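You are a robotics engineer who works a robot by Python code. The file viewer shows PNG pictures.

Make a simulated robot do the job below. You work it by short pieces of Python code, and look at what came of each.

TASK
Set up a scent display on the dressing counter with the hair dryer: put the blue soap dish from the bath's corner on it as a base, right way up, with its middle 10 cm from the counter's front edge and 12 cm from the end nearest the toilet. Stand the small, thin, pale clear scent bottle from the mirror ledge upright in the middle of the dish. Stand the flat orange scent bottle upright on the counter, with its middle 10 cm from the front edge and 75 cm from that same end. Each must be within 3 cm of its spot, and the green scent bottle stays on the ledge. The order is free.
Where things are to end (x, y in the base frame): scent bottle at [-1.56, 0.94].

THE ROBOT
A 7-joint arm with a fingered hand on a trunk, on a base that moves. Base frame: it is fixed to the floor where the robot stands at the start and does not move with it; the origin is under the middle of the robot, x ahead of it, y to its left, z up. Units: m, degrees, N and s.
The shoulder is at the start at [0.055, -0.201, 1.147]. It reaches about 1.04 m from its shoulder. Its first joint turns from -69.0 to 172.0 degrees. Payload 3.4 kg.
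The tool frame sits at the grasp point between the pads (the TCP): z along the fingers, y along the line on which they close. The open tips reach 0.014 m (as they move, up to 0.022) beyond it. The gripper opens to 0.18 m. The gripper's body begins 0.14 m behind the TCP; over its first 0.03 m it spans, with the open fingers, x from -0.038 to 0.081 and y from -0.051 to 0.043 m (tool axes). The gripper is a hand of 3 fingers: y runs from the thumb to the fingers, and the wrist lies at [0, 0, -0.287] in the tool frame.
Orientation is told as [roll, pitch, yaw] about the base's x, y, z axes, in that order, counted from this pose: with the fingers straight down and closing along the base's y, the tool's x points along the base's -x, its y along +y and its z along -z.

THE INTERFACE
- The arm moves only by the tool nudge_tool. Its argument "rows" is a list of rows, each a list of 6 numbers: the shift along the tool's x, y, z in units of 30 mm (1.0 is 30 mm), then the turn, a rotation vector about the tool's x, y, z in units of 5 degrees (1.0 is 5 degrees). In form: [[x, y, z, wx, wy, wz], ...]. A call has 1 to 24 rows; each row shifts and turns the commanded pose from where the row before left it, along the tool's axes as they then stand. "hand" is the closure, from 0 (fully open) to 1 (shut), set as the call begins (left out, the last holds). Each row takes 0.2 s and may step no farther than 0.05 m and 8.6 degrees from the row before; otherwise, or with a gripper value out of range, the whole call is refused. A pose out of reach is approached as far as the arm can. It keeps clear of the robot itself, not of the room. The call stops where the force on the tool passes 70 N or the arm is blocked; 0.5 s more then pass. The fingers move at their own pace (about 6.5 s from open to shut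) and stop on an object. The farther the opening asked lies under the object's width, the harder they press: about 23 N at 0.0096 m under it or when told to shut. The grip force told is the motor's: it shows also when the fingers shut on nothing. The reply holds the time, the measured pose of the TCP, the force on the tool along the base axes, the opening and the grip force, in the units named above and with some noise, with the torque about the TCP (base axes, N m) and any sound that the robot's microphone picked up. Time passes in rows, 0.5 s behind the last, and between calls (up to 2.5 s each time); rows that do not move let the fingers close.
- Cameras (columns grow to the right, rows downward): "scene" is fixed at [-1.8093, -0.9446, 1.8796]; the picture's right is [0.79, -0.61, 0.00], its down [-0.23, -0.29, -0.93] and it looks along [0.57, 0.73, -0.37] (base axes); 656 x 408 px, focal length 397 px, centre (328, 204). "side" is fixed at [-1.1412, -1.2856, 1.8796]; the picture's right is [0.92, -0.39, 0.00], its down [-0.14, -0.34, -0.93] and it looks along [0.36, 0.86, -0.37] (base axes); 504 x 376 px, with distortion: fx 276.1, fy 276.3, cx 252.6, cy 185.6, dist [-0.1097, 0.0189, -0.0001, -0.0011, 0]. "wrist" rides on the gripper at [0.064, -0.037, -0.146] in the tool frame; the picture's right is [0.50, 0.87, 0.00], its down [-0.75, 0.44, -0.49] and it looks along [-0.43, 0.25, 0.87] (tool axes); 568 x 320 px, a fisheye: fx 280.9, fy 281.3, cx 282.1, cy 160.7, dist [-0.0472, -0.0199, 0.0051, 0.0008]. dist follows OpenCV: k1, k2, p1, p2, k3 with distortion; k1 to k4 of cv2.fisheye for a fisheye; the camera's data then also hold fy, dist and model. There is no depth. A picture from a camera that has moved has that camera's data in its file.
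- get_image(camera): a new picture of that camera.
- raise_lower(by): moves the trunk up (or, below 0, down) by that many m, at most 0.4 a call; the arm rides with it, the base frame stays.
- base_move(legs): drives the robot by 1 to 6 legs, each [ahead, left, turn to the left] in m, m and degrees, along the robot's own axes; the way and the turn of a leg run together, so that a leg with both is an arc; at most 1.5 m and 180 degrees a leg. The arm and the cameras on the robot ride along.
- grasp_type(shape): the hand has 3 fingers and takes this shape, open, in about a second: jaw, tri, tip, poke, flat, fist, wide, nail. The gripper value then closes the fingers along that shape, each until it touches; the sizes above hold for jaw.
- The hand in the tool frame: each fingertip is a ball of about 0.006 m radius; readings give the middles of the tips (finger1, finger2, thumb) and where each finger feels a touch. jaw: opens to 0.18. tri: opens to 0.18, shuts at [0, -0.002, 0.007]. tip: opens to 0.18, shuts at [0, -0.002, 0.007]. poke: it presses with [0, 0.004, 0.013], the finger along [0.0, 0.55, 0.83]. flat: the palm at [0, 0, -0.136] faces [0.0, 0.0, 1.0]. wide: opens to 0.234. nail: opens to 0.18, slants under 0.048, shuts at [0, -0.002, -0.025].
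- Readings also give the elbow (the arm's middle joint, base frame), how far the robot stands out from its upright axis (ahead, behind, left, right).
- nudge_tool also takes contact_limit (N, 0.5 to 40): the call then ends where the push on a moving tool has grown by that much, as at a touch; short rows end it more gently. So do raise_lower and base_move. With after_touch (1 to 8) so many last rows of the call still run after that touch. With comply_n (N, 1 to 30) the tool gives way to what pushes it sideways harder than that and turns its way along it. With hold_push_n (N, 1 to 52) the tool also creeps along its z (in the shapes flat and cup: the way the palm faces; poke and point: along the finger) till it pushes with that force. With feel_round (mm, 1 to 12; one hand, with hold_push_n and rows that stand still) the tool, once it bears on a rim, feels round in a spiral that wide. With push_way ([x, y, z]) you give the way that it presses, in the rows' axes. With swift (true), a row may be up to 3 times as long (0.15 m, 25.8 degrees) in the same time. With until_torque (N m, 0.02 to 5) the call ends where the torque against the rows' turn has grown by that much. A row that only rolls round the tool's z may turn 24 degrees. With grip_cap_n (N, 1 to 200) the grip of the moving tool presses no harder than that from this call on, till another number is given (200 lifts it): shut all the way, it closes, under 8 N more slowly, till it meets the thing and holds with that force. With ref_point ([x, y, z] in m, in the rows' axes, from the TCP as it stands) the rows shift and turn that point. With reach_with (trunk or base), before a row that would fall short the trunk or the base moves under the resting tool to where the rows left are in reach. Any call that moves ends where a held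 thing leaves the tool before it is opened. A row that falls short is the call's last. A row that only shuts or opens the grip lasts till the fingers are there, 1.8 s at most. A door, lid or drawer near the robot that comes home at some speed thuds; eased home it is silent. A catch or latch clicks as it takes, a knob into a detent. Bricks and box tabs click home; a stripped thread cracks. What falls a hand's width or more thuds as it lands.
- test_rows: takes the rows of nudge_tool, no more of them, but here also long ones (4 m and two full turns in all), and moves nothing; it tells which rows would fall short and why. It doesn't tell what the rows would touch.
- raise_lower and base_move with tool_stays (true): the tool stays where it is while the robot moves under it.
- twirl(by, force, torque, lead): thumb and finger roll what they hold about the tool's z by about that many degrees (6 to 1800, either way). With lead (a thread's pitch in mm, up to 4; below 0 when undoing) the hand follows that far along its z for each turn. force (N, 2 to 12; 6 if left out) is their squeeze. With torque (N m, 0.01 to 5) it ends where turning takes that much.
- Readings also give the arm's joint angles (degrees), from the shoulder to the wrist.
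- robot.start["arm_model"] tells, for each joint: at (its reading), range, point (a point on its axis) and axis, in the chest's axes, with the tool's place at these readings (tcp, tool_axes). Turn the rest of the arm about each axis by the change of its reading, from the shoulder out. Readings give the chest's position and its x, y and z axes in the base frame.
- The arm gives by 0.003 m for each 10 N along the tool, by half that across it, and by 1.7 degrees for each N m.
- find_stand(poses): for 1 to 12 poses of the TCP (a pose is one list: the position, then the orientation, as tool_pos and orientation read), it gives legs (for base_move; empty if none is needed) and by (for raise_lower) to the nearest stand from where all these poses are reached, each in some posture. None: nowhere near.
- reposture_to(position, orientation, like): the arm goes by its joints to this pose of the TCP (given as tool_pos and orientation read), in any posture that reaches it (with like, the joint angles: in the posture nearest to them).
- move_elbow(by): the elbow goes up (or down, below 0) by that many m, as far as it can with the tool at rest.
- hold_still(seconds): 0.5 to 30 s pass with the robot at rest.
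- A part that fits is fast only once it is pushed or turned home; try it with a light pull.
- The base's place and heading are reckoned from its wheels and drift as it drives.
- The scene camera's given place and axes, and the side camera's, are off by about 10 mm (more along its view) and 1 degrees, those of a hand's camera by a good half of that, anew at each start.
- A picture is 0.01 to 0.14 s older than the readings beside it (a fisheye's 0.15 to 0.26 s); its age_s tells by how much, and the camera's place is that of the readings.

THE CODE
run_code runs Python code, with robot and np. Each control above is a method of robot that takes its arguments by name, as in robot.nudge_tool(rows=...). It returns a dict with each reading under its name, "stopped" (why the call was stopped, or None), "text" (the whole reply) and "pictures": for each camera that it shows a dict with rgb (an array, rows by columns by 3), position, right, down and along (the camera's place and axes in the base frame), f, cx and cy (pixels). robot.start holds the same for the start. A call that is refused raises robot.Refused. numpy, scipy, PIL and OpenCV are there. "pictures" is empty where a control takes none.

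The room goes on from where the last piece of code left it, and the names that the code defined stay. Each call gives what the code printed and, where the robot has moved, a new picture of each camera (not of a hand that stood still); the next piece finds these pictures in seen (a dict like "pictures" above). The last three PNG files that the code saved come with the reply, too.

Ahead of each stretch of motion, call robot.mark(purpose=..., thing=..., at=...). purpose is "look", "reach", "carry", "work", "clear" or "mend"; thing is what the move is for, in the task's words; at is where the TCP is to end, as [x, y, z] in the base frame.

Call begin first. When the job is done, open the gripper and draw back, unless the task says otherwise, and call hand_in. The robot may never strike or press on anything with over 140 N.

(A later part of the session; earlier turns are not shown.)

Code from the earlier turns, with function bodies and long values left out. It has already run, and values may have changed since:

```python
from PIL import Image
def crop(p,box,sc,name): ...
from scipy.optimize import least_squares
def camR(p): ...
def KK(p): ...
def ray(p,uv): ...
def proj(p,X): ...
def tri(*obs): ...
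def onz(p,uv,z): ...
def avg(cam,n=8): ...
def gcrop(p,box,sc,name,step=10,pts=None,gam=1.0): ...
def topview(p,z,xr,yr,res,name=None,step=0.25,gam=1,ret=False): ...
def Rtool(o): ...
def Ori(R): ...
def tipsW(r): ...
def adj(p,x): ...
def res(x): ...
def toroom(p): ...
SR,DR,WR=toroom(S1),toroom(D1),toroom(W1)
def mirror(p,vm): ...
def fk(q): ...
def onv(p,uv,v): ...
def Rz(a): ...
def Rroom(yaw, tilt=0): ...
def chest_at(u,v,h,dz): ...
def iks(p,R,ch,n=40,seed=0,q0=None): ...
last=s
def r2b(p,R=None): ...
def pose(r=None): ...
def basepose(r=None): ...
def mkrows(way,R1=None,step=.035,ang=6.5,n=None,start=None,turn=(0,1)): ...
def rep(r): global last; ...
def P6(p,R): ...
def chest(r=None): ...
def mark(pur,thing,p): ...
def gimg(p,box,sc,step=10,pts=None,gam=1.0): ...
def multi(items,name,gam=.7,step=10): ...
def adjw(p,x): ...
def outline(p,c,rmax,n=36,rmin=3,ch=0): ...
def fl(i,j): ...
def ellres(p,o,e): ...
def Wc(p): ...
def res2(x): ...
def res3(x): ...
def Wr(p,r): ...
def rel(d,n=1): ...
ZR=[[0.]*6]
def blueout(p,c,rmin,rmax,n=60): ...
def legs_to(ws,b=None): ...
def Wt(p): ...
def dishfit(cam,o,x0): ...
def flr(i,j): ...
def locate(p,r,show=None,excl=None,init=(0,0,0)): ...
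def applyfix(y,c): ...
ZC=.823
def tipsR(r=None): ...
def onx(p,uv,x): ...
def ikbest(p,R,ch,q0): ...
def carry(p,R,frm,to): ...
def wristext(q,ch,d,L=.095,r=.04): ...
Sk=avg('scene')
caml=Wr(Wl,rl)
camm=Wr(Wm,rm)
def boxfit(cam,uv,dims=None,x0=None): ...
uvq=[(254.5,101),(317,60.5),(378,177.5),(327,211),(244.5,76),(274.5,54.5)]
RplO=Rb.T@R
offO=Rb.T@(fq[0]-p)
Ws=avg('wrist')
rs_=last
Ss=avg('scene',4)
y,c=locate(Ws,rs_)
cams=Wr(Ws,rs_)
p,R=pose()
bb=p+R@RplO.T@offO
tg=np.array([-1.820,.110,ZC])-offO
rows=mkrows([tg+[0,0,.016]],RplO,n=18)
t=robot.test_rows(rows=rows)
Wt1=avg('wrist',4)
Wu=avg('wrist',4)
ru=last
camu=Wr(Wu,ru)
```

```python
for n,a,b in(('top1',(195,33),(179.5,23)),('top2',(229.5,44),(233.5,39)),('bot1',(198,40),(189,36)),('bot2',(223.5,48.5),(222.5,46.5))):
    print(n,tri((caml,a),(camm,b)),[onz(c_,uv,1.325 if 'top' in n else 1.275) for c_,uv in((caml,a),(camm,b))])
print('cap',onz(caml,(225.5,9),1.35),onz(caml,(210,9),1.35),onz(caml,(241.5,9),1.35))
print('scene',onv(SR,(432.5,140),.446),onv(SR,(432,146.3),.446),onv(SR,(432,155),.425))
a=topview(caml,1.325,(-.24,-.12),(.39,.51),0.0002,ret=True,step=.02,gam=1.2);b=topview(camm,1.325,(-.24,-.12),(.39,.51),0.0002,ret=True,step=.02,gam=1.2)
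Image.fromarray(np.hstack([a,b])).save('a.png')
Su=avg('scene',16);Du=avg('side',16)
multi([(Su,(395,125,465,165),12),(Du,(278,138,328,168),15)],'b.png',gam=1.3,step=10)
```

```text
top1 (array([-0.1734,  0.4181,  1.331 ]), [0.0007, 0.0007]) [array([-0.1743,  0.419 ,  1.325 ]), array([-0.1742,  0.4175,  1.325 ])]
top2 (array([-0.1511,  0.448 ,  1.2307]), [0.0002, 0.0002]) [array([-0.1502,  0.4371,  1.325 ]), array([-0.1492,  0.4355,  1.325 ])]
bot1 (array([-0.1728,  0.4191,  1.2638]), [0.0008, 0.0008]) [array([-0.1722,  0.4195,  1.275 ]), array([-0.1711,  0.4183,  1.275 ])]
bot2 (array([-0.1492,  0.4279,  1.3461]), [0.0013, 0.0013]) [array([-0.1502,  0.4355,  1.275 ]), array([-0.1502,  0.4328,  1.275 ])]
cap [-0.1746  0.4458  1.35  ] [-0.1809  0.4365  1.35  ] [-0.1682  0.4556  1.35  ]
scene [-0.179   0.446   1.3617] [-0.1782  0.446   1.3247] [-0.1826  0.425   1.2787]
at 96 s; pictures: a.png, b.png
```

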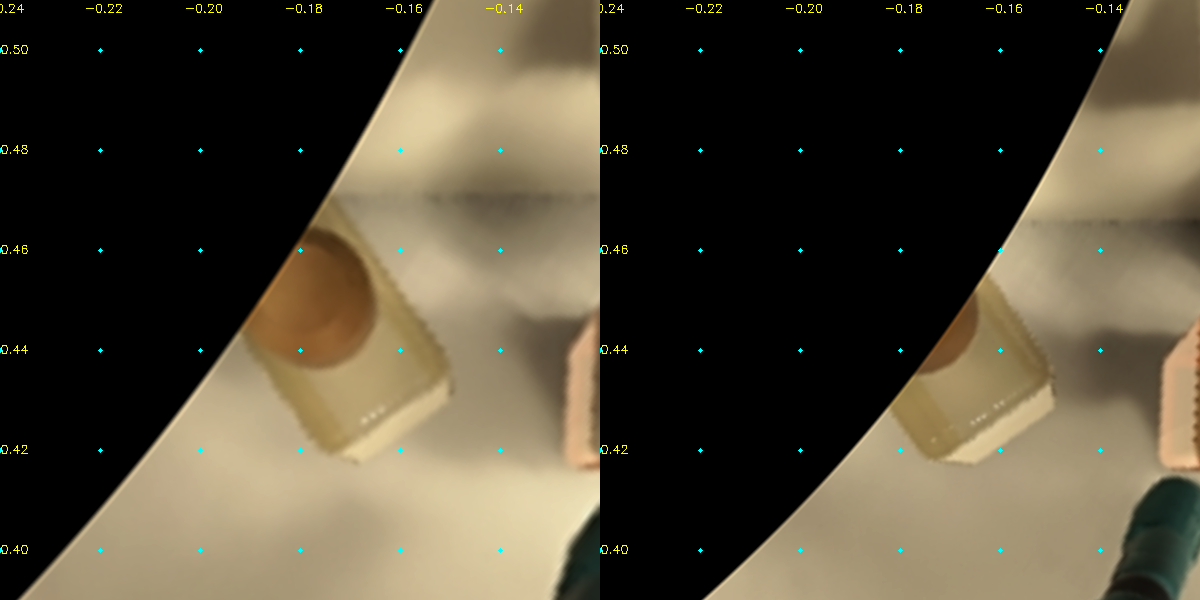

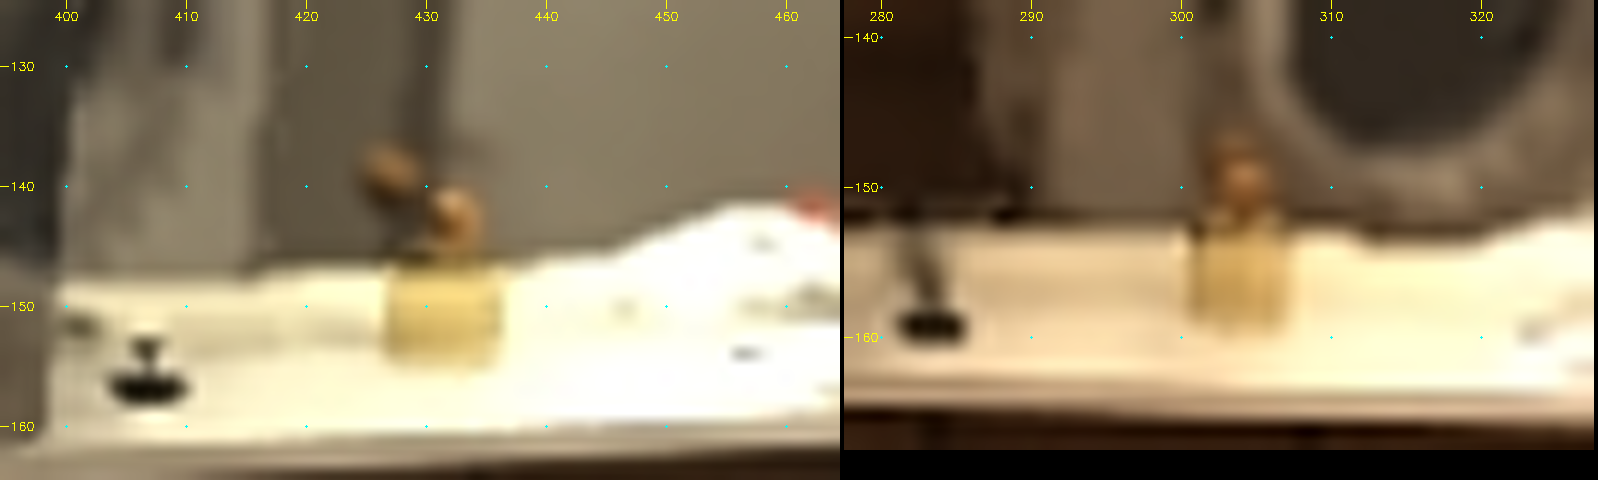

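```python
ST=(.01,-.16,112);RP=Rroom(0,18)
p,R=pose()
pT,RT=carry([-.175,.33,1.405],RP,ST,basepose());print(pT)
rows=mkrows([p+[0,.012,.13],p+[0,.008,.30],pT],RT,n=20,turn=(.22,1))
p2,_=carry([-.175,.446,1.355],RP,ST,basepose())
t=robot.test_rows(rows=rows+mkrows([p2],RT,n=3,start=(pT,RT)));print(t['text'])
if 'every row' in t['text']:
    r=rep(robot.nudge_tool(rows=rows))
```

```text
[-1.9065  0.0572  1.405 ]
every row is in reach
fingertips at the last pose, as now bent (base frame): [[-1.631, 1.046, 1.355], [-1.58, 0.988, 1.355], [-1.653, 0.976, 1.334]]
stop None | room tcp [-1.9066  0.0567  1.4049] [ 18.2   0.2 -21.8] base [-1.914 -0.466 90.448]
time_s: 100.2
tool_pos: [-1.7097, 0.9247, 1.4049]
orientation: [18.2, 0.2, -48.4]
ft_force: [0.3, 0.2, -0.5]
moment: [0.01, -0.03, -0.04]
gripper_width: 0.0761
grasp_force: 0.1
shape: jaw
fingertips: [[0.0378, 0.0232, 0.0069], [-0.0399, 0.0215, 0.0071], [0.0003, -0.044, 0.0067]]
joint angles: [143.7, 13.2, -101.2, 61.7, -63.9, 108.4, -111.1]
elbow: [-1.5974, 0.5949, 1.5299]
joints allow a turn about the tool's z of: [300.0, -60.0]
trunk travel left (down, up): [-0.345, 0.197]
robot x, y, heading: [-1.9514, 0.4606, 63.8]
stands out: [0.578, 0.279, 0.27, 0.342]
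chest position: [-1.9422, 0.4733, 1.2378]
chest axes: [[0.4404, 0.8968, -0.0422], [-0.8976, 0.4409, 0.0024], [0.0207, 0.0368, 0.9991]]
at 100 s; pictures: scene, wrist, side
```

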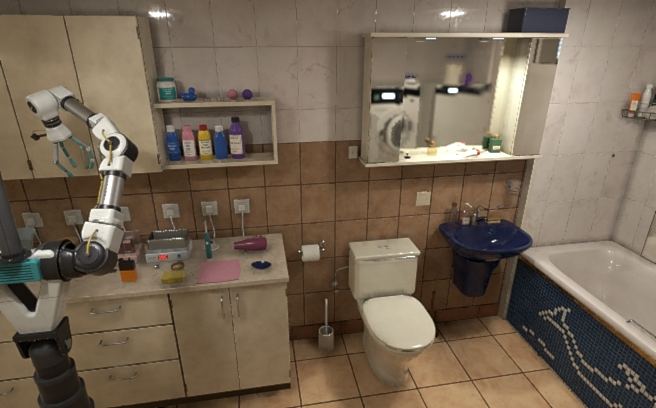

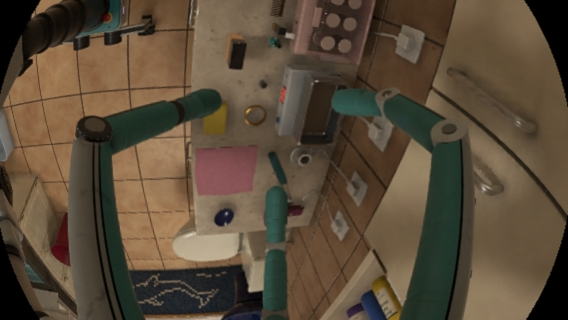

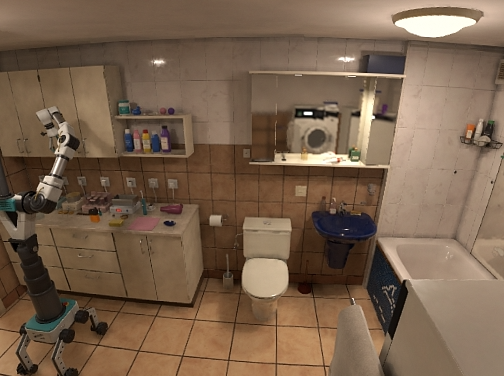

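```python
Wv=avg('wrist');rv_=last;camv=Wr(Wv,rv_)
topview(camv,ZC,(-2.0,-1.0),(-.1,.4),0.0007,'a.png',step=.05,gam=.6)
mark('reach','small pale clear scent bottle',[-.175,.446,1.355])
L=legs_to([(-.75,-.51,90),(-.18,-.50,96),(.015,-.17,112)]);print(L)
rep(robot.base_move(legs=L))
Ww=avg('wrist');rw=last;Sw=avg('scene',4)
y,c=locate(Ww,rw);applyfix(y,c);camw=Wr(Ww,rw);print(pose()[0],Ori(pose()[1]),basepose())
gcrop(Ww,(200,0,520,240),4,'b.png',gam=1,step=20,pts=proj(camw,[[-.175,.446,1.35],[-.175,.446,1.275]]))
```

```text
[[-0.04805564656373178, -1.164265357188173, -0.447646573859231], [-0.019854270402384636, -0.5700026077585398, 6.0], [0.2739119619936209, -0.2699180696154366, 16.0]]
stop None | room tcp [-0.1511  0.3269  1.4047] [18.2  0.2  0. ] base [  0.038  -0.16  112.348]
time_s: 111.6
tool_pos: [-0.0195, 0.3788, 1.4047]
orientation: [18.2, 0.2, -26.6]
ft_force: [0.2, -0.2, -0.3]
moment: [0.04, -0.01, 0.01]
gripper_width: 0.0761
grasp_force: 0.0
shape: jaw
fingertips: [[0.0378, 0.0232, 0.0069], [-0.0399, 0.0215, 0.0071], [0.0003, -0.044, 0.0067]]
joint angles: [143.7, 13.2, -101.1, 61.6, -63.9, 108.4, -111.1]
elbow: [0.2059, 0.1122, 1.5351]
trunk travel left (down, up): [-0.345, 0.198]
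robot x, y, heading: [-0.0691, -0.1415, 85.7]
stands out: [0.578, 0.281, 0.269, 0.342]
chest position: [-0.0656, -0.128, 1.2387]
chest axes: [[0.0726, 0.9965, -0.0421], [-0.9973, 0.0728, 0.0025], [0.0055, 0.0418, 0.9991]]
drift [-0.011  -0.0129 -0.7212] inliers 383 of 441
[-0.1611  0.3132  1.4047] [18.2     0.2    -0.6736] [  0.0218  -0.1764 111.6264]
at 112 s; pictures: scene, wrist, side, a.png, b.png
```

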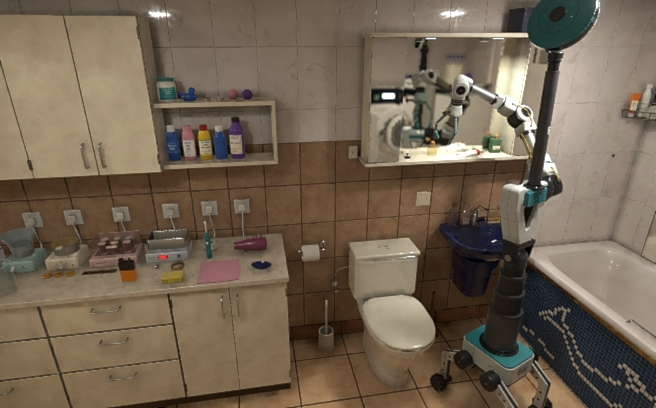

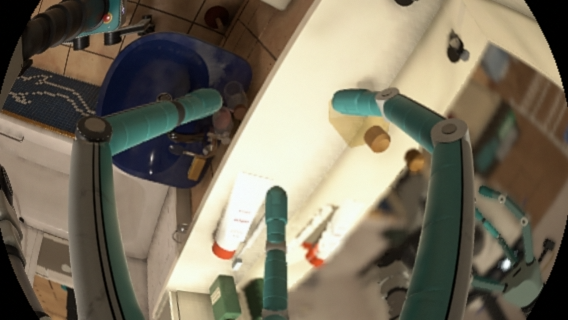

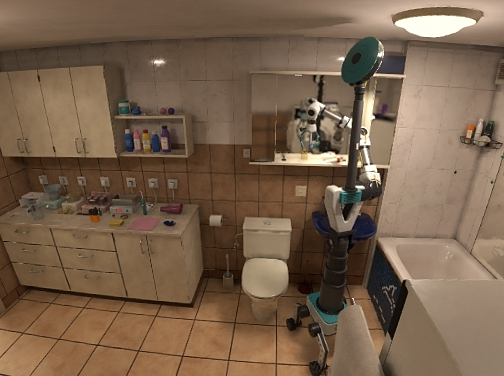

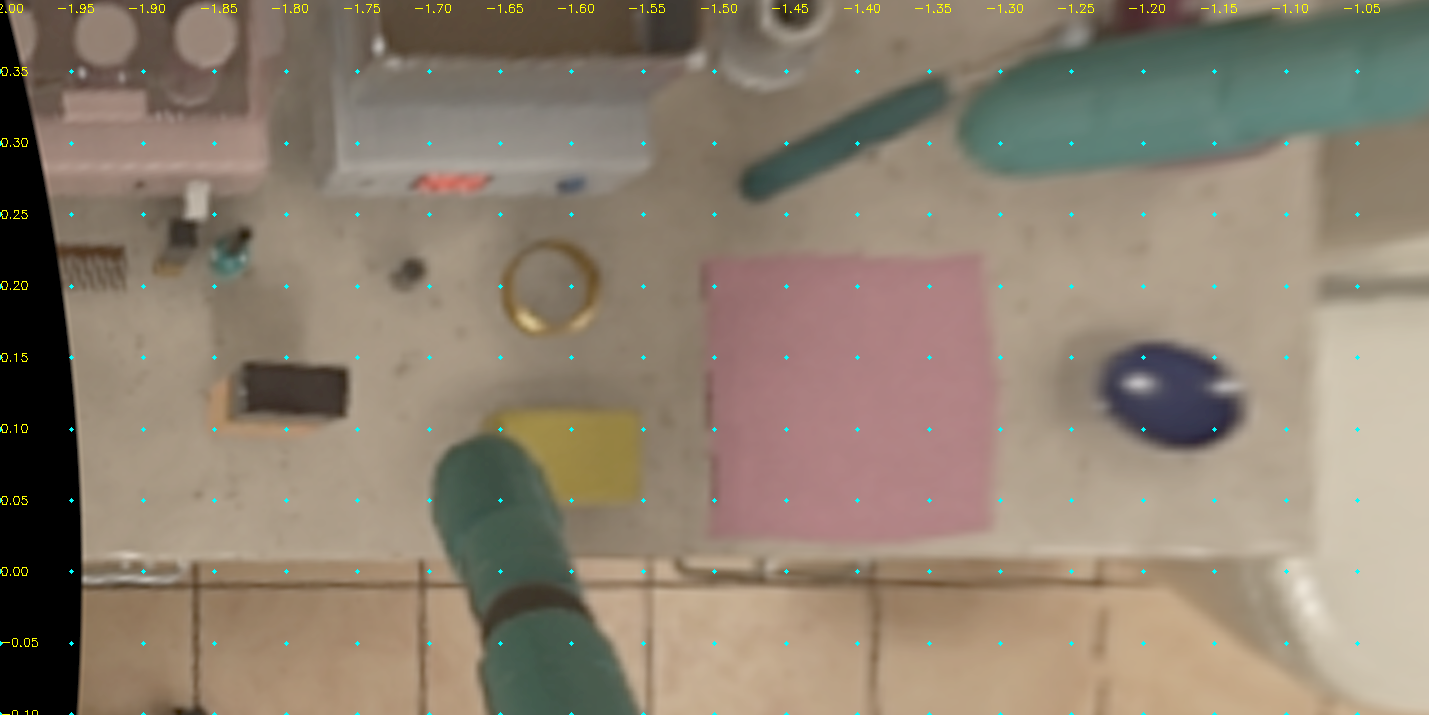

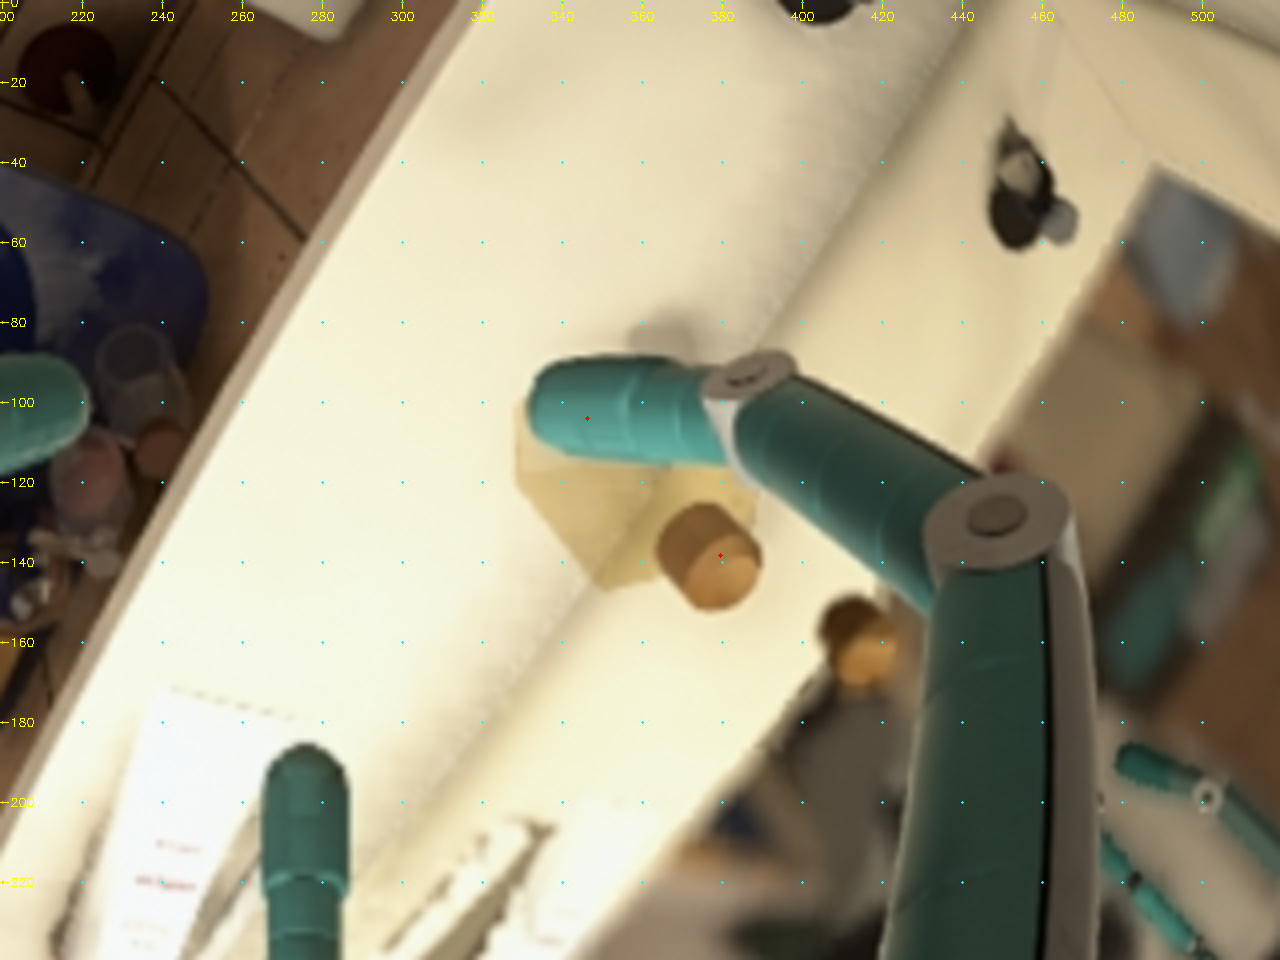

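```python
multi([(Ww,(320,85,430,180),8),(Ww,(385,0,480,75),7)],'a.png',gam=1,step=10)
topview(camw,1.275,(-.45,.1),(.3,.6),0.0005,'c.png',step=.05,gam=1.5)
for vm in(.482,.486): print(tri((camw,(379.7,142.5)),(mirror(camw,vm),(414.5,163.5))))
for z in(1.355,1.36,1.365):print(onz(camw,(379.7,142.5),z))
```

```text
(array([-0.171 ,  0.4452,  1.3542]), [0.0013, 0.0013])
(array([-0.1702,  0.4486,  1.3513]), [0.0014, 0.0014])
[-0.1726  0.4439  1.355 ]
[-0.174   0.4382  1.36  ]
[-0.1754  0.4325  1.365 ]
at 112 s; pictures: a.png, c.png
```

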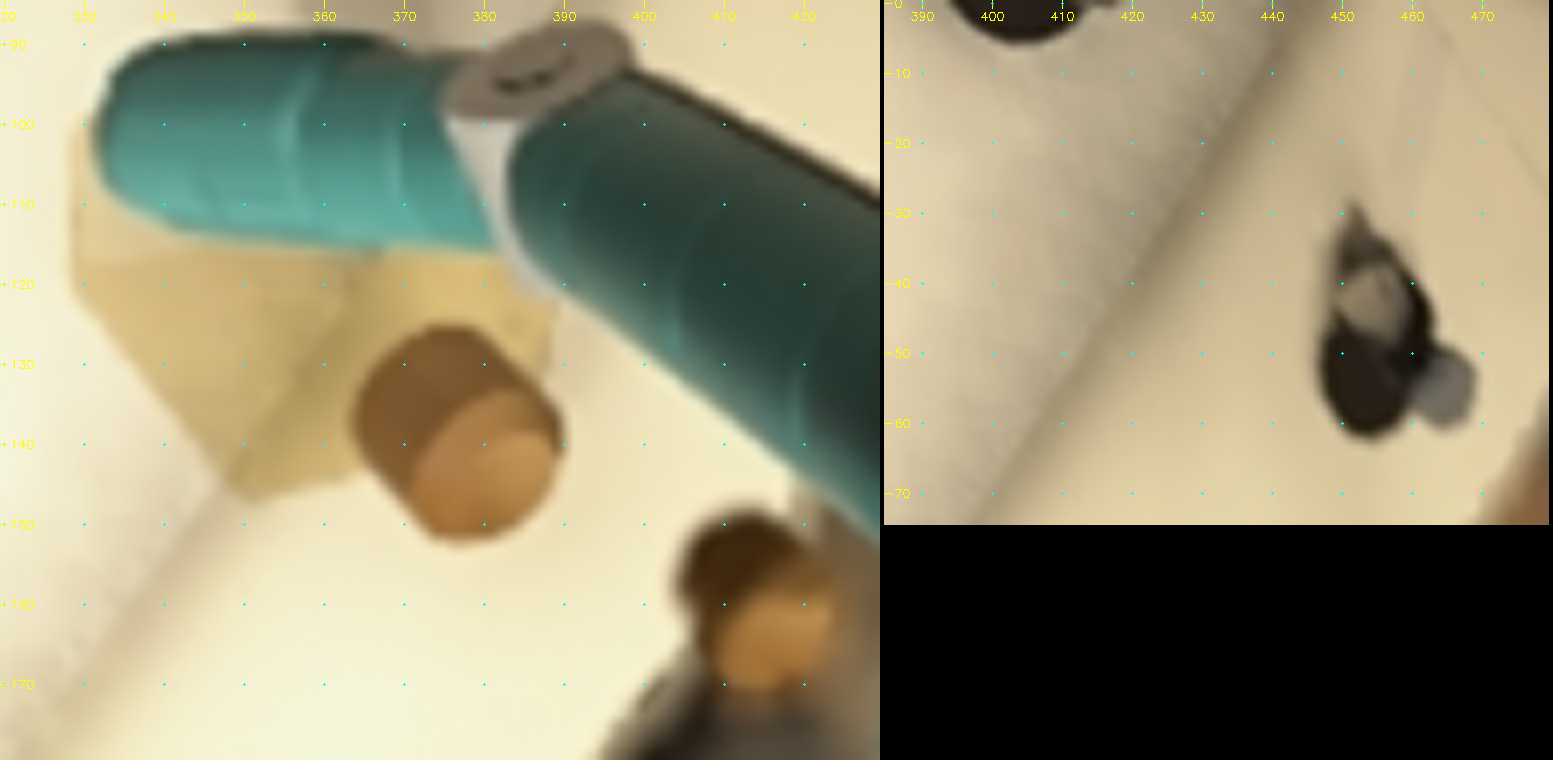

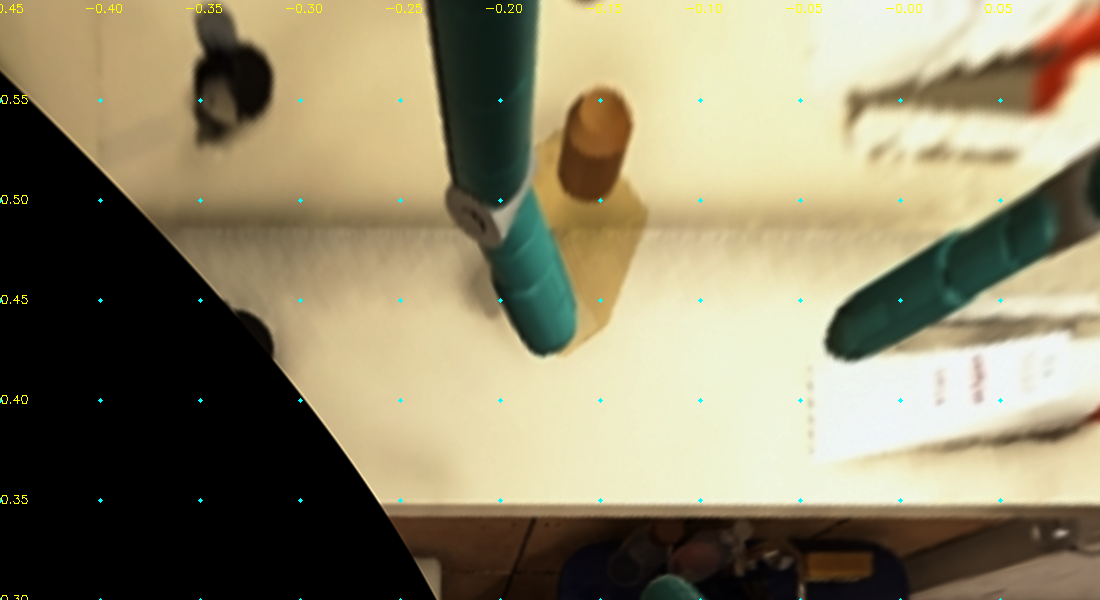

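```python
RP=Rroom(0,17)
rows=mkrows([[-.169,.41,1.398],[-.1715,.440,1.378]],RP,n=7)
t=robot.test_rows(rows=rows);print(t['text'])
if 'every row' in t['text']: rep(robot.nudge_tool(rows=rows,hand=.75))
print(wristext(np.array(last['joint angles']),chest(),[0,1,0]))
Wx=avg('wrist');rx=last;camx=Wr(Wx,rx);print(tipsR())
multi([(Wx,(200,50,400,200),6,proj(camx,tipsR()))],'a.png',gam=1,step=10)
```

```text
every row is in reach
fingertips at the last pose, as now bent (base frame): [[0.002, 0.536, 1.378], [0.071, 0.501, 1.378], [0.008, 0.461, 1.359]]
stop None | room tcp [-0.1727  0.439   1.3784] [17.1  0.2 -0.2] base [  0.021  -0.176 111.626]
time_s: 113.5
tool_pos: [0.025, 0.497, 1.3784]
orientation: [17.1, 0.2, -26.1]
ft_force: [0.1, 0.3, -0.9]
moment: [-0.02, -0.02, -0.02]
gripper_width: 0.0452
grasp_force: 0.0
shape: jaw
fingertips: [[0.0245, 0.0139, 0.0072], [-0.0255, 0.014, 0.0069], [-0.0002, -0.0279, 0.0071]]
joint angles: [136.5, 7.5, -109.8, 39.7, -66.0, 105.0, -129.9]
elbow: [0.1711, 0.1581, 1.4978]
joints allow a turn about the tool's z of: [310.0, -40.0]
trunk travel left (down, up): [-0.345, 0.198]
robot x, y, heading: [-0.0694, -0.1414, 85.7]
stands out: [0.69, 0.281, 0.269, 0.308]
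chest position: [-0.0658, -0.1271, 1.2377]
chest axes: [[0.0726, 0.9964, -0.0432], [-0.9973, 0.0728, 0.0024], [0.0055, 0.043, 0.9991]]
(np.float64(0.4458968886041256), np.float64(0.731196995996819))
[[-0.1972  0.4545  1.3757]
 [-0.1472  0.4543  1.3758]
 [-0.1727  0.4144  1.3634]]
at 114 s; pictures: scene, wrist, side, a.png
```

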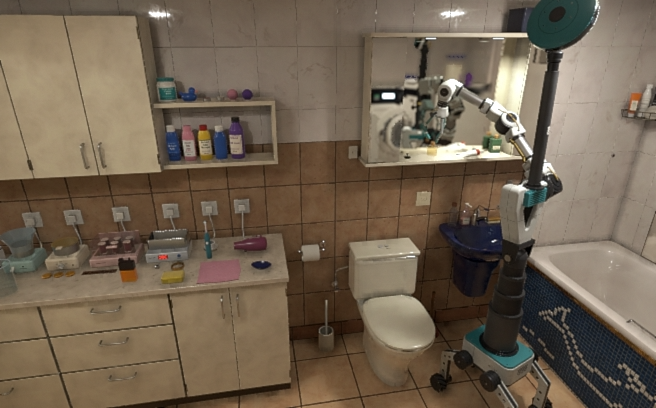

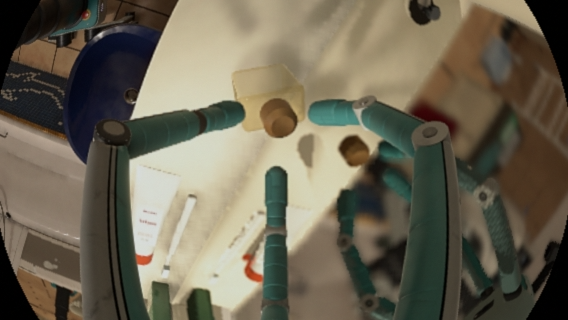

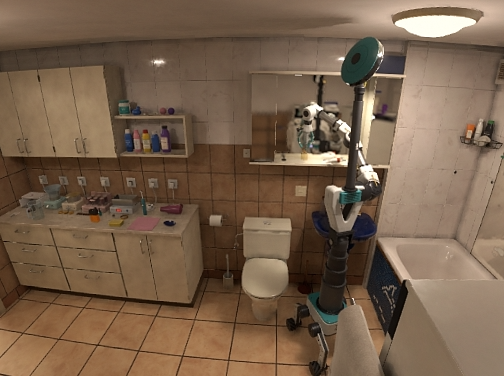

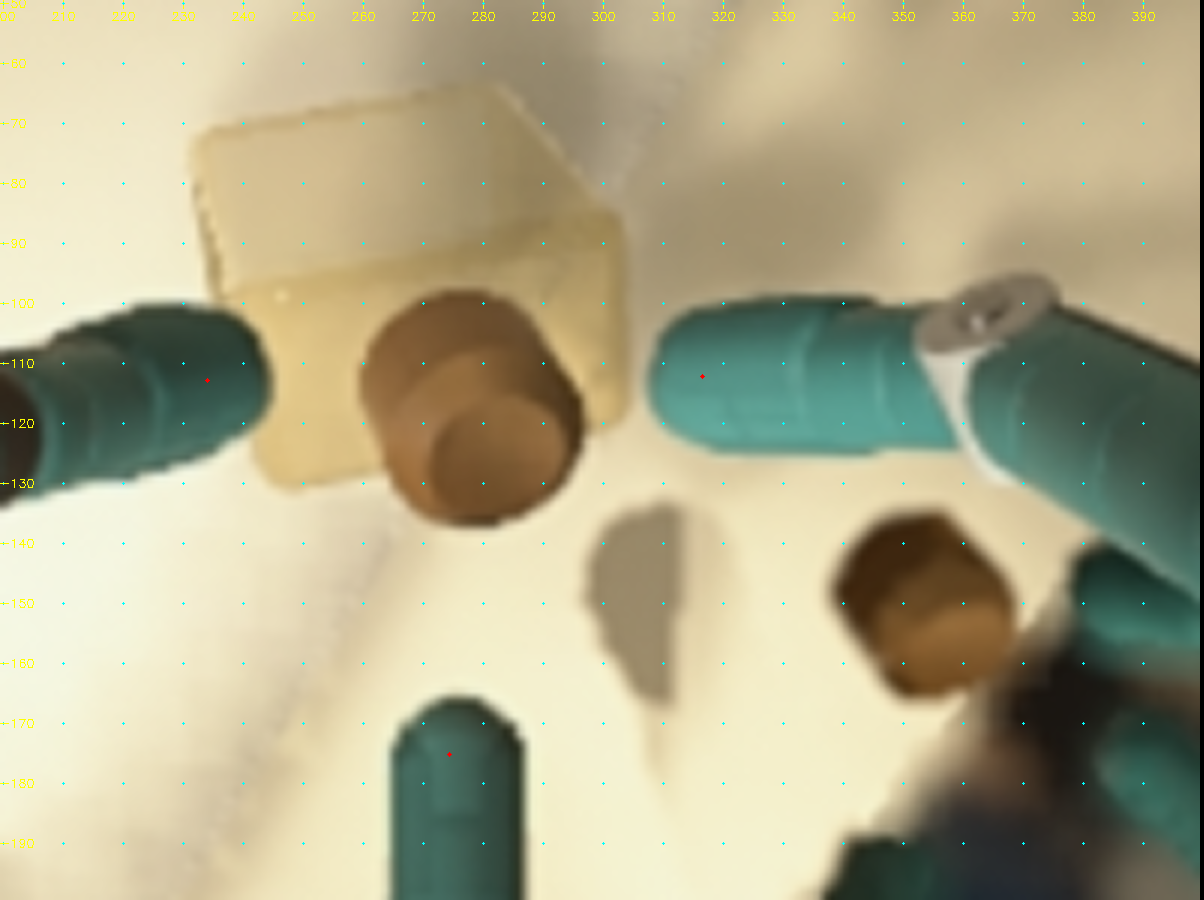

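```python
for n,a,b in(('top',(381.3,144.6),(282.2,125)),('ring',(379.8,142.7),(280,121.8)),('capbot',(373.8,135.3),(275,112)),('body corner',(350,148.3),(243,132.5))):
    print(n,tri((camw,a),(camx,b)),tri((Wc(Ww),a),(Wc(Wx),b))[0])
def bmodel(d):
    w,t,h,c0_,c1,c2=d;w/=2;t/=2
    return np.array([[-w,t,h],[w,t,h],[w,-t,h],[-w,-t,h],[-w,t,0],[w,t,0],[0,0,c0_],[0,0,c1],[0,0,c2]])
uvx=np.array([(235,98),(303.5,84),(305,120),(243,132.5),(230.5,72.5),(282,62.5),(275,112),(280,121.8),(282.2,125)])
def f(x):
    X=bmodel(x[4:])@Rz(x[3]).T+x[:3]
    return np.r_[(proj(camx,X)-uvx).ravel(),(proj(camw,X[[3,6,7,8]])-[(350,148.3),(373.8,135.3),(379.8,142.7),(381.3,144.6)]).ravel()*.5,(x[2]-1.275)/.003]
fp=least_squares(f,[-.172,.446,1.275,125,.047,.028,.05,.055,.07,.078]);print(fp.x,fp.cost);DP=fp.x[4:].copy()
print(onz(camx,(263.3,121.8),fp.x[2]+DP[4])-onz(camx,(296.7,121.8),fp.x[2]+DP[4]))
Sx=avg('scene');multi([(Sx,(415,115,465,165),14,proj(SR,tipsR()))],'b.png',gam=1)
```

```text
top (array([-0.1703,  0.4548,  1.3486]), [0.0007, 0.0007]) [-0.1723  0.4535  1.3486]
ring (array([-0.1711,  0.4529,  1.347 ]), [0.0008, 0.0008]) [-0.1731  0.4516  1.3469]
capbot (array([-0.1722,  0.4514,  1.3354]), [0.0009, 0.0009]) [-0.1742  0.45    1.3354]
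body corner (array([-0.1458,  0.4396,  1.33  ]), [0.0005, 0.0005]) [-0.1481  0.4383  1.3303]
[ -0.1726   0.4512   1.2735 126.605    0.0496   0.0305   0.0554   0.0615
   0.0759   0.0803] 5.551400734596374
[ 0.0093 -0.022   0.    ]
at 114 s; pictures: b.png
```

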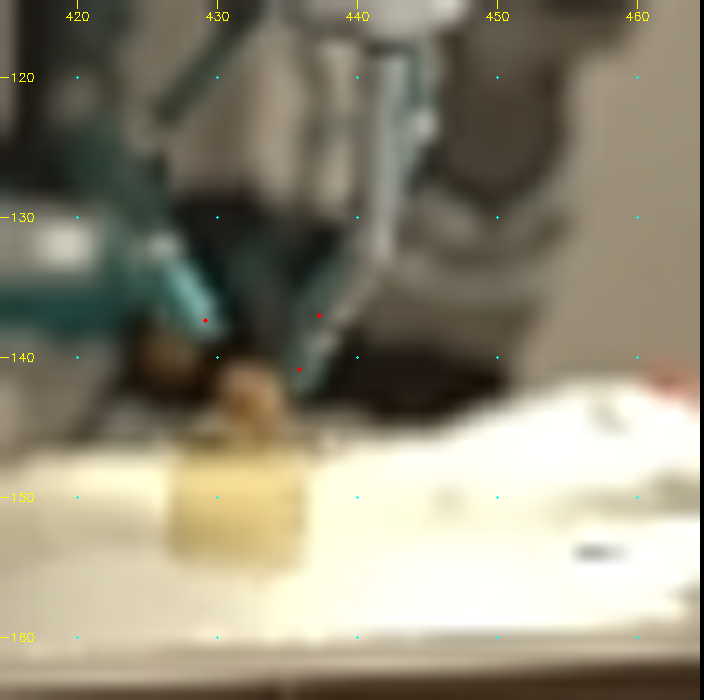

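```python
print('mirror v',(onz(camx,(357,158.5),1.354)[1]+.4512)/2)
rows=mkrows([[-.1730,.4485,1.368],[-.1730,.4490,1.352]],RP,n=5)
rep(robot.nudge_tool(rows=rows,hand=.805,contact_limit=2.5))
print(wristext(np.array(last['joint angles']),chest(),[0,1,0]))
Wy=avg('wrist');ry=last;camy=Wr(Wy,ry);print(tipsR())
XP=bmodel(DP)@Rz(fp.x[3]).T+fp.x[:3]
multi([(Wy,(200,50,400,200),6,np.vstack([proj(camy,tipsR()),proj(camy,XP)]))],'a.png',gam=1,step=10)
Sy=avg('scene');Dy=avg('side');multi([(Sy,(415,115,465,165),14,proj(SR,tipsR())),(Dy,(285,125,325,165),16,proj(DR,tipsR()))],'b.png',gam=1)
```

```text
mirror v 0.4894137854773646
stop None | room tcp [-0.1725  0.4485  1.3528] [16.9 -0.1  0.1] base [  0.022  -0.176 111.626]
time_s: 115.1
tool_pos: [0.0294, 0.5055, 1.3528]
orientation: [16.9, -0.1, -25.8]
ft_force: [0.2, 0.0, 0.7]
moment: [-0.02, 0.03, 0.03]
gripper_width: 0.0349
grasp_force: 0.2
shape: jaw
fingertips: [[0.0209, 0.0124, 0.0074], [-0.0201, 0.012, 0.0072], [-0.0001, -0.0236, 0.0063]]
touch: [-, -, [0.0002, -0.0254, 0.0138]]
joint angles: [134.8, 9.0, -109.8, 42.7, -66.9, 102.7, -129.0]
elbow: [0.1854, 0.1622, 1.4899]
joints allow a turn about the tool's z of: [310.0, -40.0]
trunk travel left (down, up): [-0.345, 0.198]
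robot x, y, heading: [-0.0693, -0.1414, 85.7]
stands out: [0.697, 0.281, 0.269, 0.318]
chest position: [-0.0658, -0.1273, 1.2378]
chest axes: [[0.0726, 0.9964, -0.043], [-0.9973, 0.0728, 0.0024], [0.0056, 0.0427, 0.9991]]
(np.float64(0.4575341339088506), np.float64(0.7449850279987333))
[[-0.1934  0.4625  1.3493]
 [-0.1524  0.4622  1.3494]
 [-0.1723  0.4278  1.3399]]
at 115 s; pictures: scene, wrist, side, a.png, b.png
```

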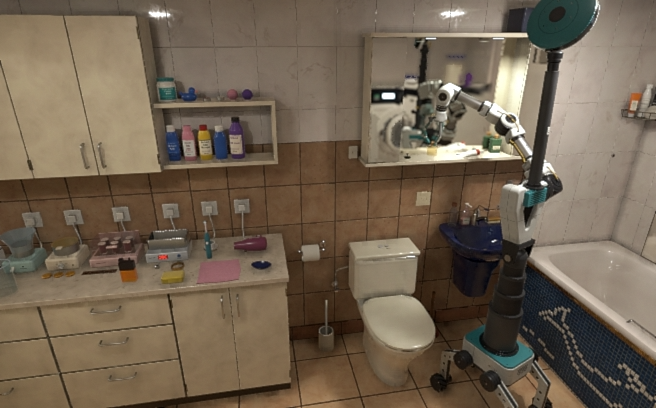

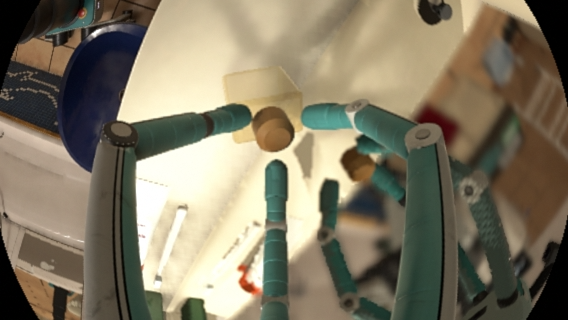

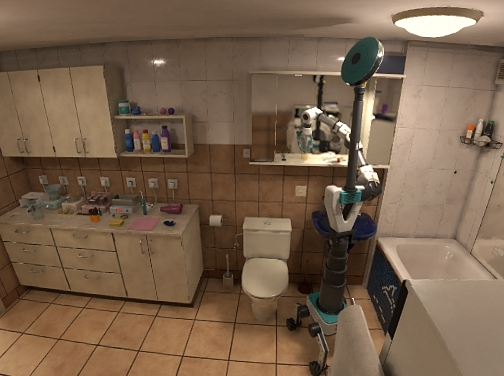

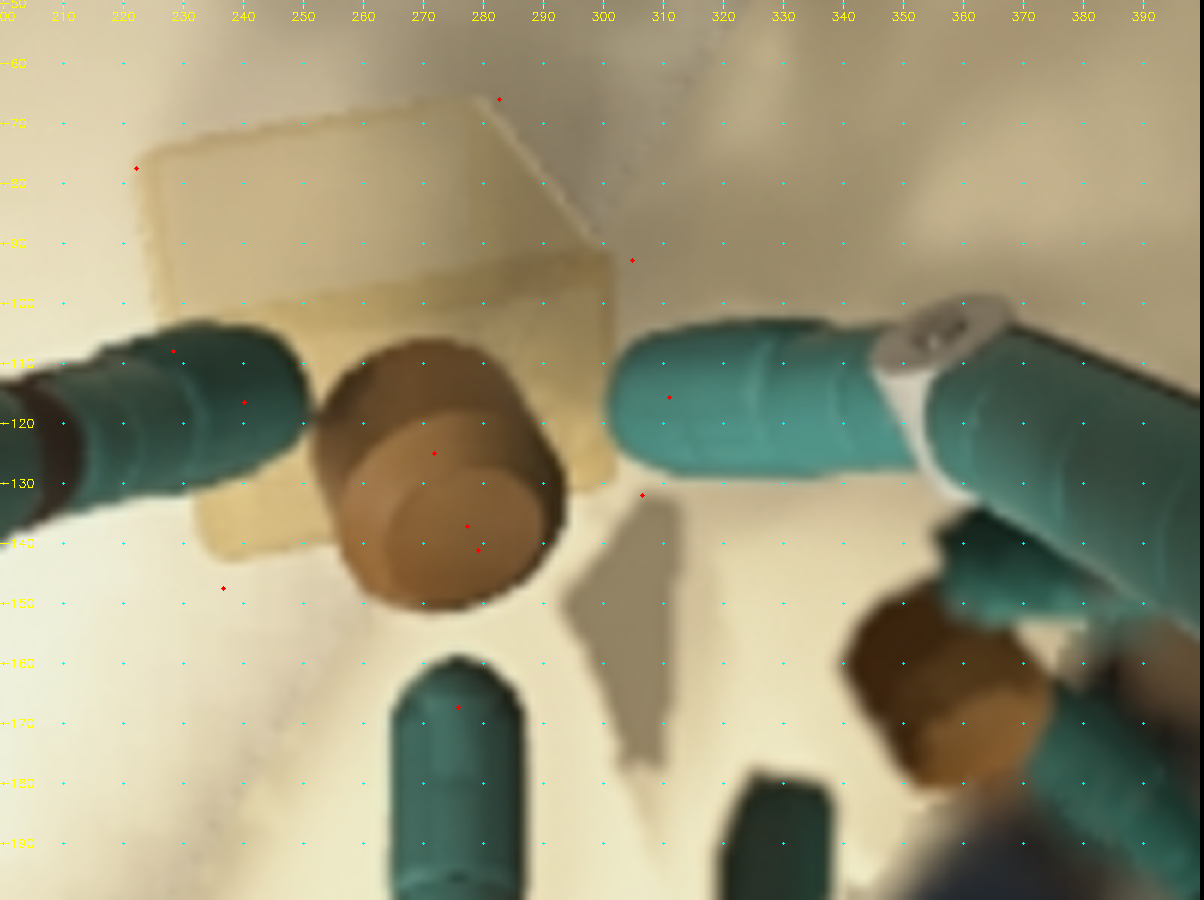

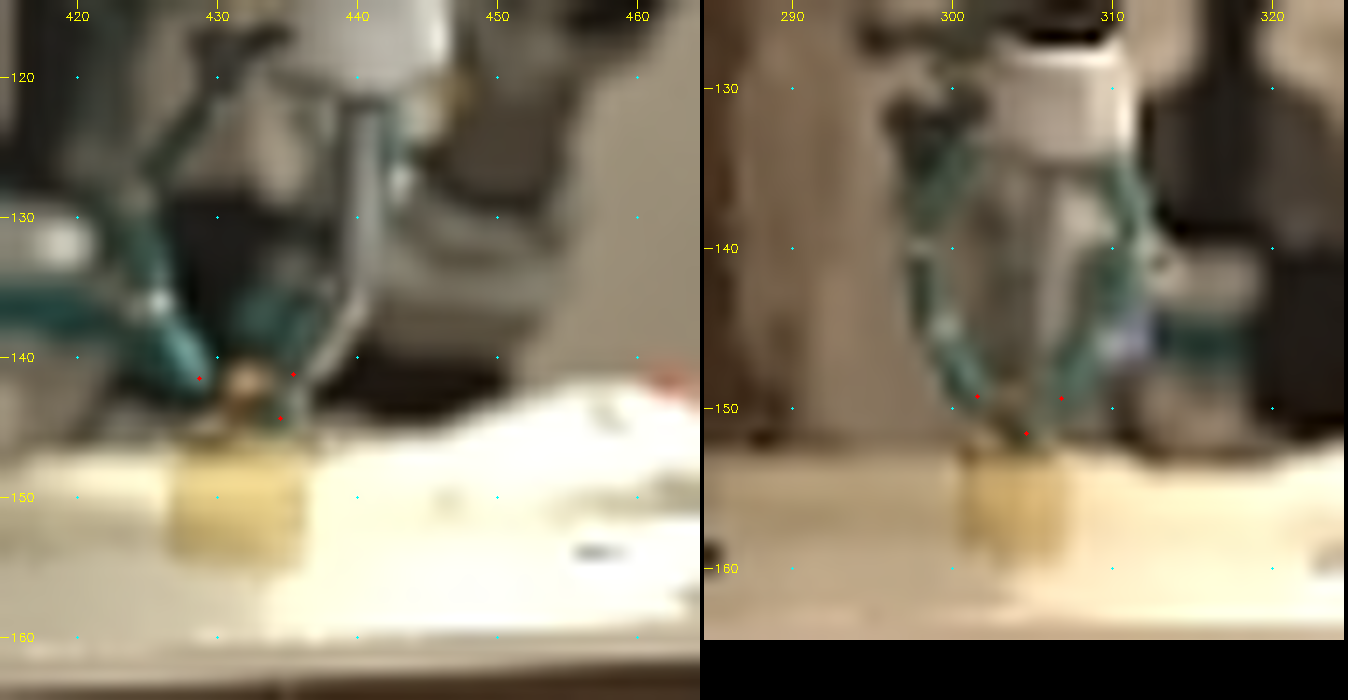

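```python
cc=onz(camy,(275,134.5),1.352);d=cc-tipsR().mean(0);print(cc,d)
d=np.clip(d,-.003,.003);d[2]=0
rep(robot.nudge_tool(rows=rel(d)+ZR*3,hand=1.0,grip_cap_n=7.5))
Wz=avg('wrist');rz=last;camz=Wr(Wz,rz);print(tipsR())
multi([(Wy,(200,50,340,190),5),(Wz,(200,50,340,190),5,proj(camz,tipsR()))],'a.png',gam=1,step=10)
```

```text
[-0.1748  0.4474  1.352 ] [-0.0021 -0.0035  0.0058]
stop None | room tcp [-0.1753  0.4475  1.3521] [16.9 -0.1  0.1] base [  0.021  -0.176 111.626]
time_s: 116.5
tool_pos: [0.0264, 0.5058, 1.3521]
orientation: [16.9, -0.1, -25.8]
ft_force: [0.2, 0.4, 0.1]
mean force: [0.08, 0.49, 0.41]
moment: [0.0, 0.01, 0.0]
gripper_width: 0.024
grasp_force: 5.3
shape: jaw
fingertips: [[0.0138, 0.0079, 0.007], [-0.0142, 0.0079, 0.0069], [-0.0002, -0.0164, 0.0064]]
touch: [[0.0101, 0.0048, 0.006], [-0.0095, 0.0071, 0.0066], [-0.0009, -0.0135, 0.0065]]
joint angles: [134.9, 9.0, -109.7, 43.3, -66.8, 102.6, -128.4]
elbow: [0.1836, 0.1613, 1.4918]
joints allow a turn about the tool's z of: [310.0, -40.0]
trunk travel left (down, up): [-0.345, 0.198]
robot x, y, heading: [-0.0694, -0.1414, 85.7]
stands out: [0.692, 0.281, 0.269, 0.318]
chest position: [-0.0657, -0.127, 1.2377]
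chest axes: [[0.0726, 0.9964, -0.0434], [-0.9973, 0.0728, 0.0025], [0.0056, 0.0431, 0.9991]]
[[-0.1891  0.4571  1.3477]
 [-0.1611  0.4571  1.3478]
 [-0.1751  0.4337  1.3412]]
at 117 s; pictures: scene, wrist, side, a.png
```

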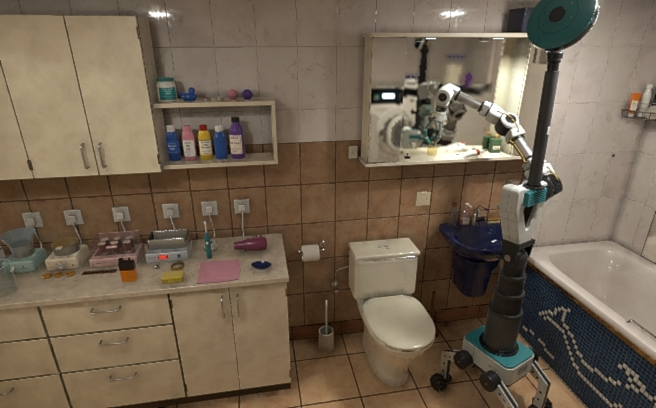

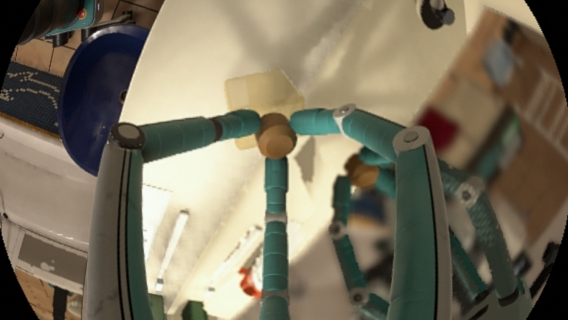

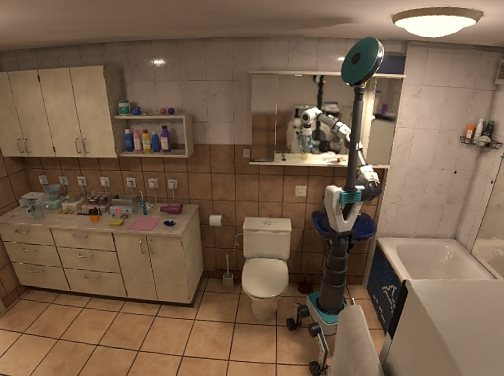

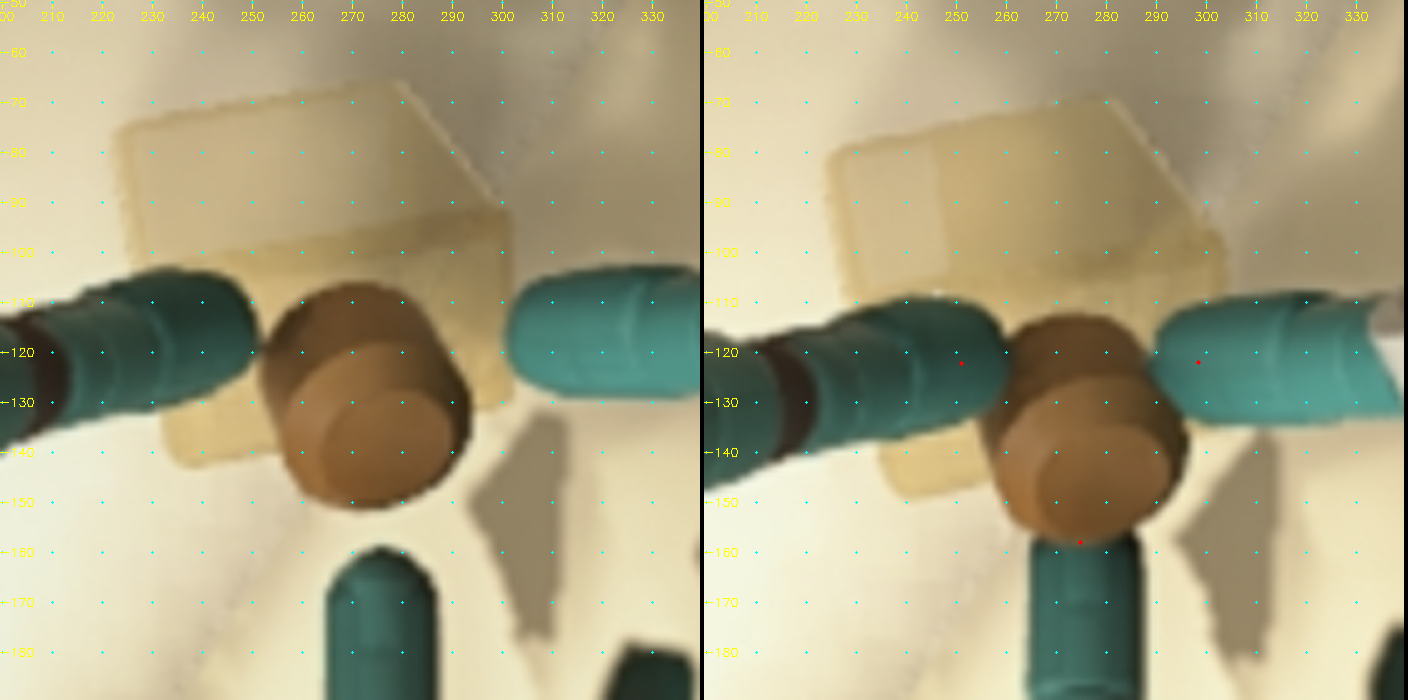

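```python
mark('carry','small pale clear scent bottle',[-1.192,.113,.905])
p,R=pose()
rep(robot.nudge_tool(rows=mkrows([p+[0,-.005,.016]],n=3)+ZR*2,grip_cap_n=10))
WA=avg('wrist');rA=last;camA=Wr(WA,rA)
multi([(Wz,(200,50,340,190),5),(WA,(200,50,340,190),5,proj(camA,tipsR()))],'a.png',gam=1,step=10)
SD=(-1.02,-.45,110);RplP=Rz(37.1)@R
pc,Rc=carry([-1.192,.113,1.39],RplP,SD,basepose());print(pc)
rows=mkrows([pc],Rc,n=8)
print(robot.test_rows(rows=rows+mkrows([pc-[0,0,.49]],Rc,n=12,start=(pc,Rc)))['text'])
```

```text
stop None | room tcp [-0.1753  0.4412  1.3674] [16.9 -0.1  0.1] base [  0.022  -0.176 111.626]
time_s: 117.9
tool_pos: [0.0236, 0.5001, 1.3674]
orientation: [16.9, -0.1, -25.8]
ft_force: [0.6, 0.1, -0.9]
mean force: [-0.07, -0.17, -1.9]
moment: [0.02, -0.02, 0.03]
gripper_width: 0.0233
grasp_force: 9.8
shape: jaw
fingertips: [[0.0135, 0.0069, 0.0066], [-0.0142, 0.0079, 0.0069], [0.0005, -0.0155, 0.0059]]
touch: [[0.0103, 0.0056, 0.0059], [-0.0099, 0.0067, 0.0062], [0.0004, -0.0128, 0.0059]]
joint angles: [135.7, 7.8, -109.4, 40.7, -66.6, 104.4, -129.6]
elbow: [0.1777, 0.1599, 1.4918]
joints allow a turn about the tool's z of: [310.0, -40.0]
trunk travel left (down, up): [-0.345, 0.198]
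robot x, y, heading: [-0.0693, -0.1414, 85.7]
stands out: [0.687, 0.281, 0.269, 0.31]
chest position: [-0.0657, -0.1269, 1.2377]
chest axes: [[0.0726, 0.9964, -0.0434], [-0.9973, 0.0728, 0.0024], [0.0056, 0.0431, 0.9991]]
[-0.1663  0.3815  1.39  ]
every row is in reach
fingertips at the last pose, as now bent (base frame): [[-0.007, 0.448, 0.896], [0.019, 0.456, 0.896], [0.011, 0.43, 0.89]]
at 118 s; pictures: scene, wrist, side, a.png
```

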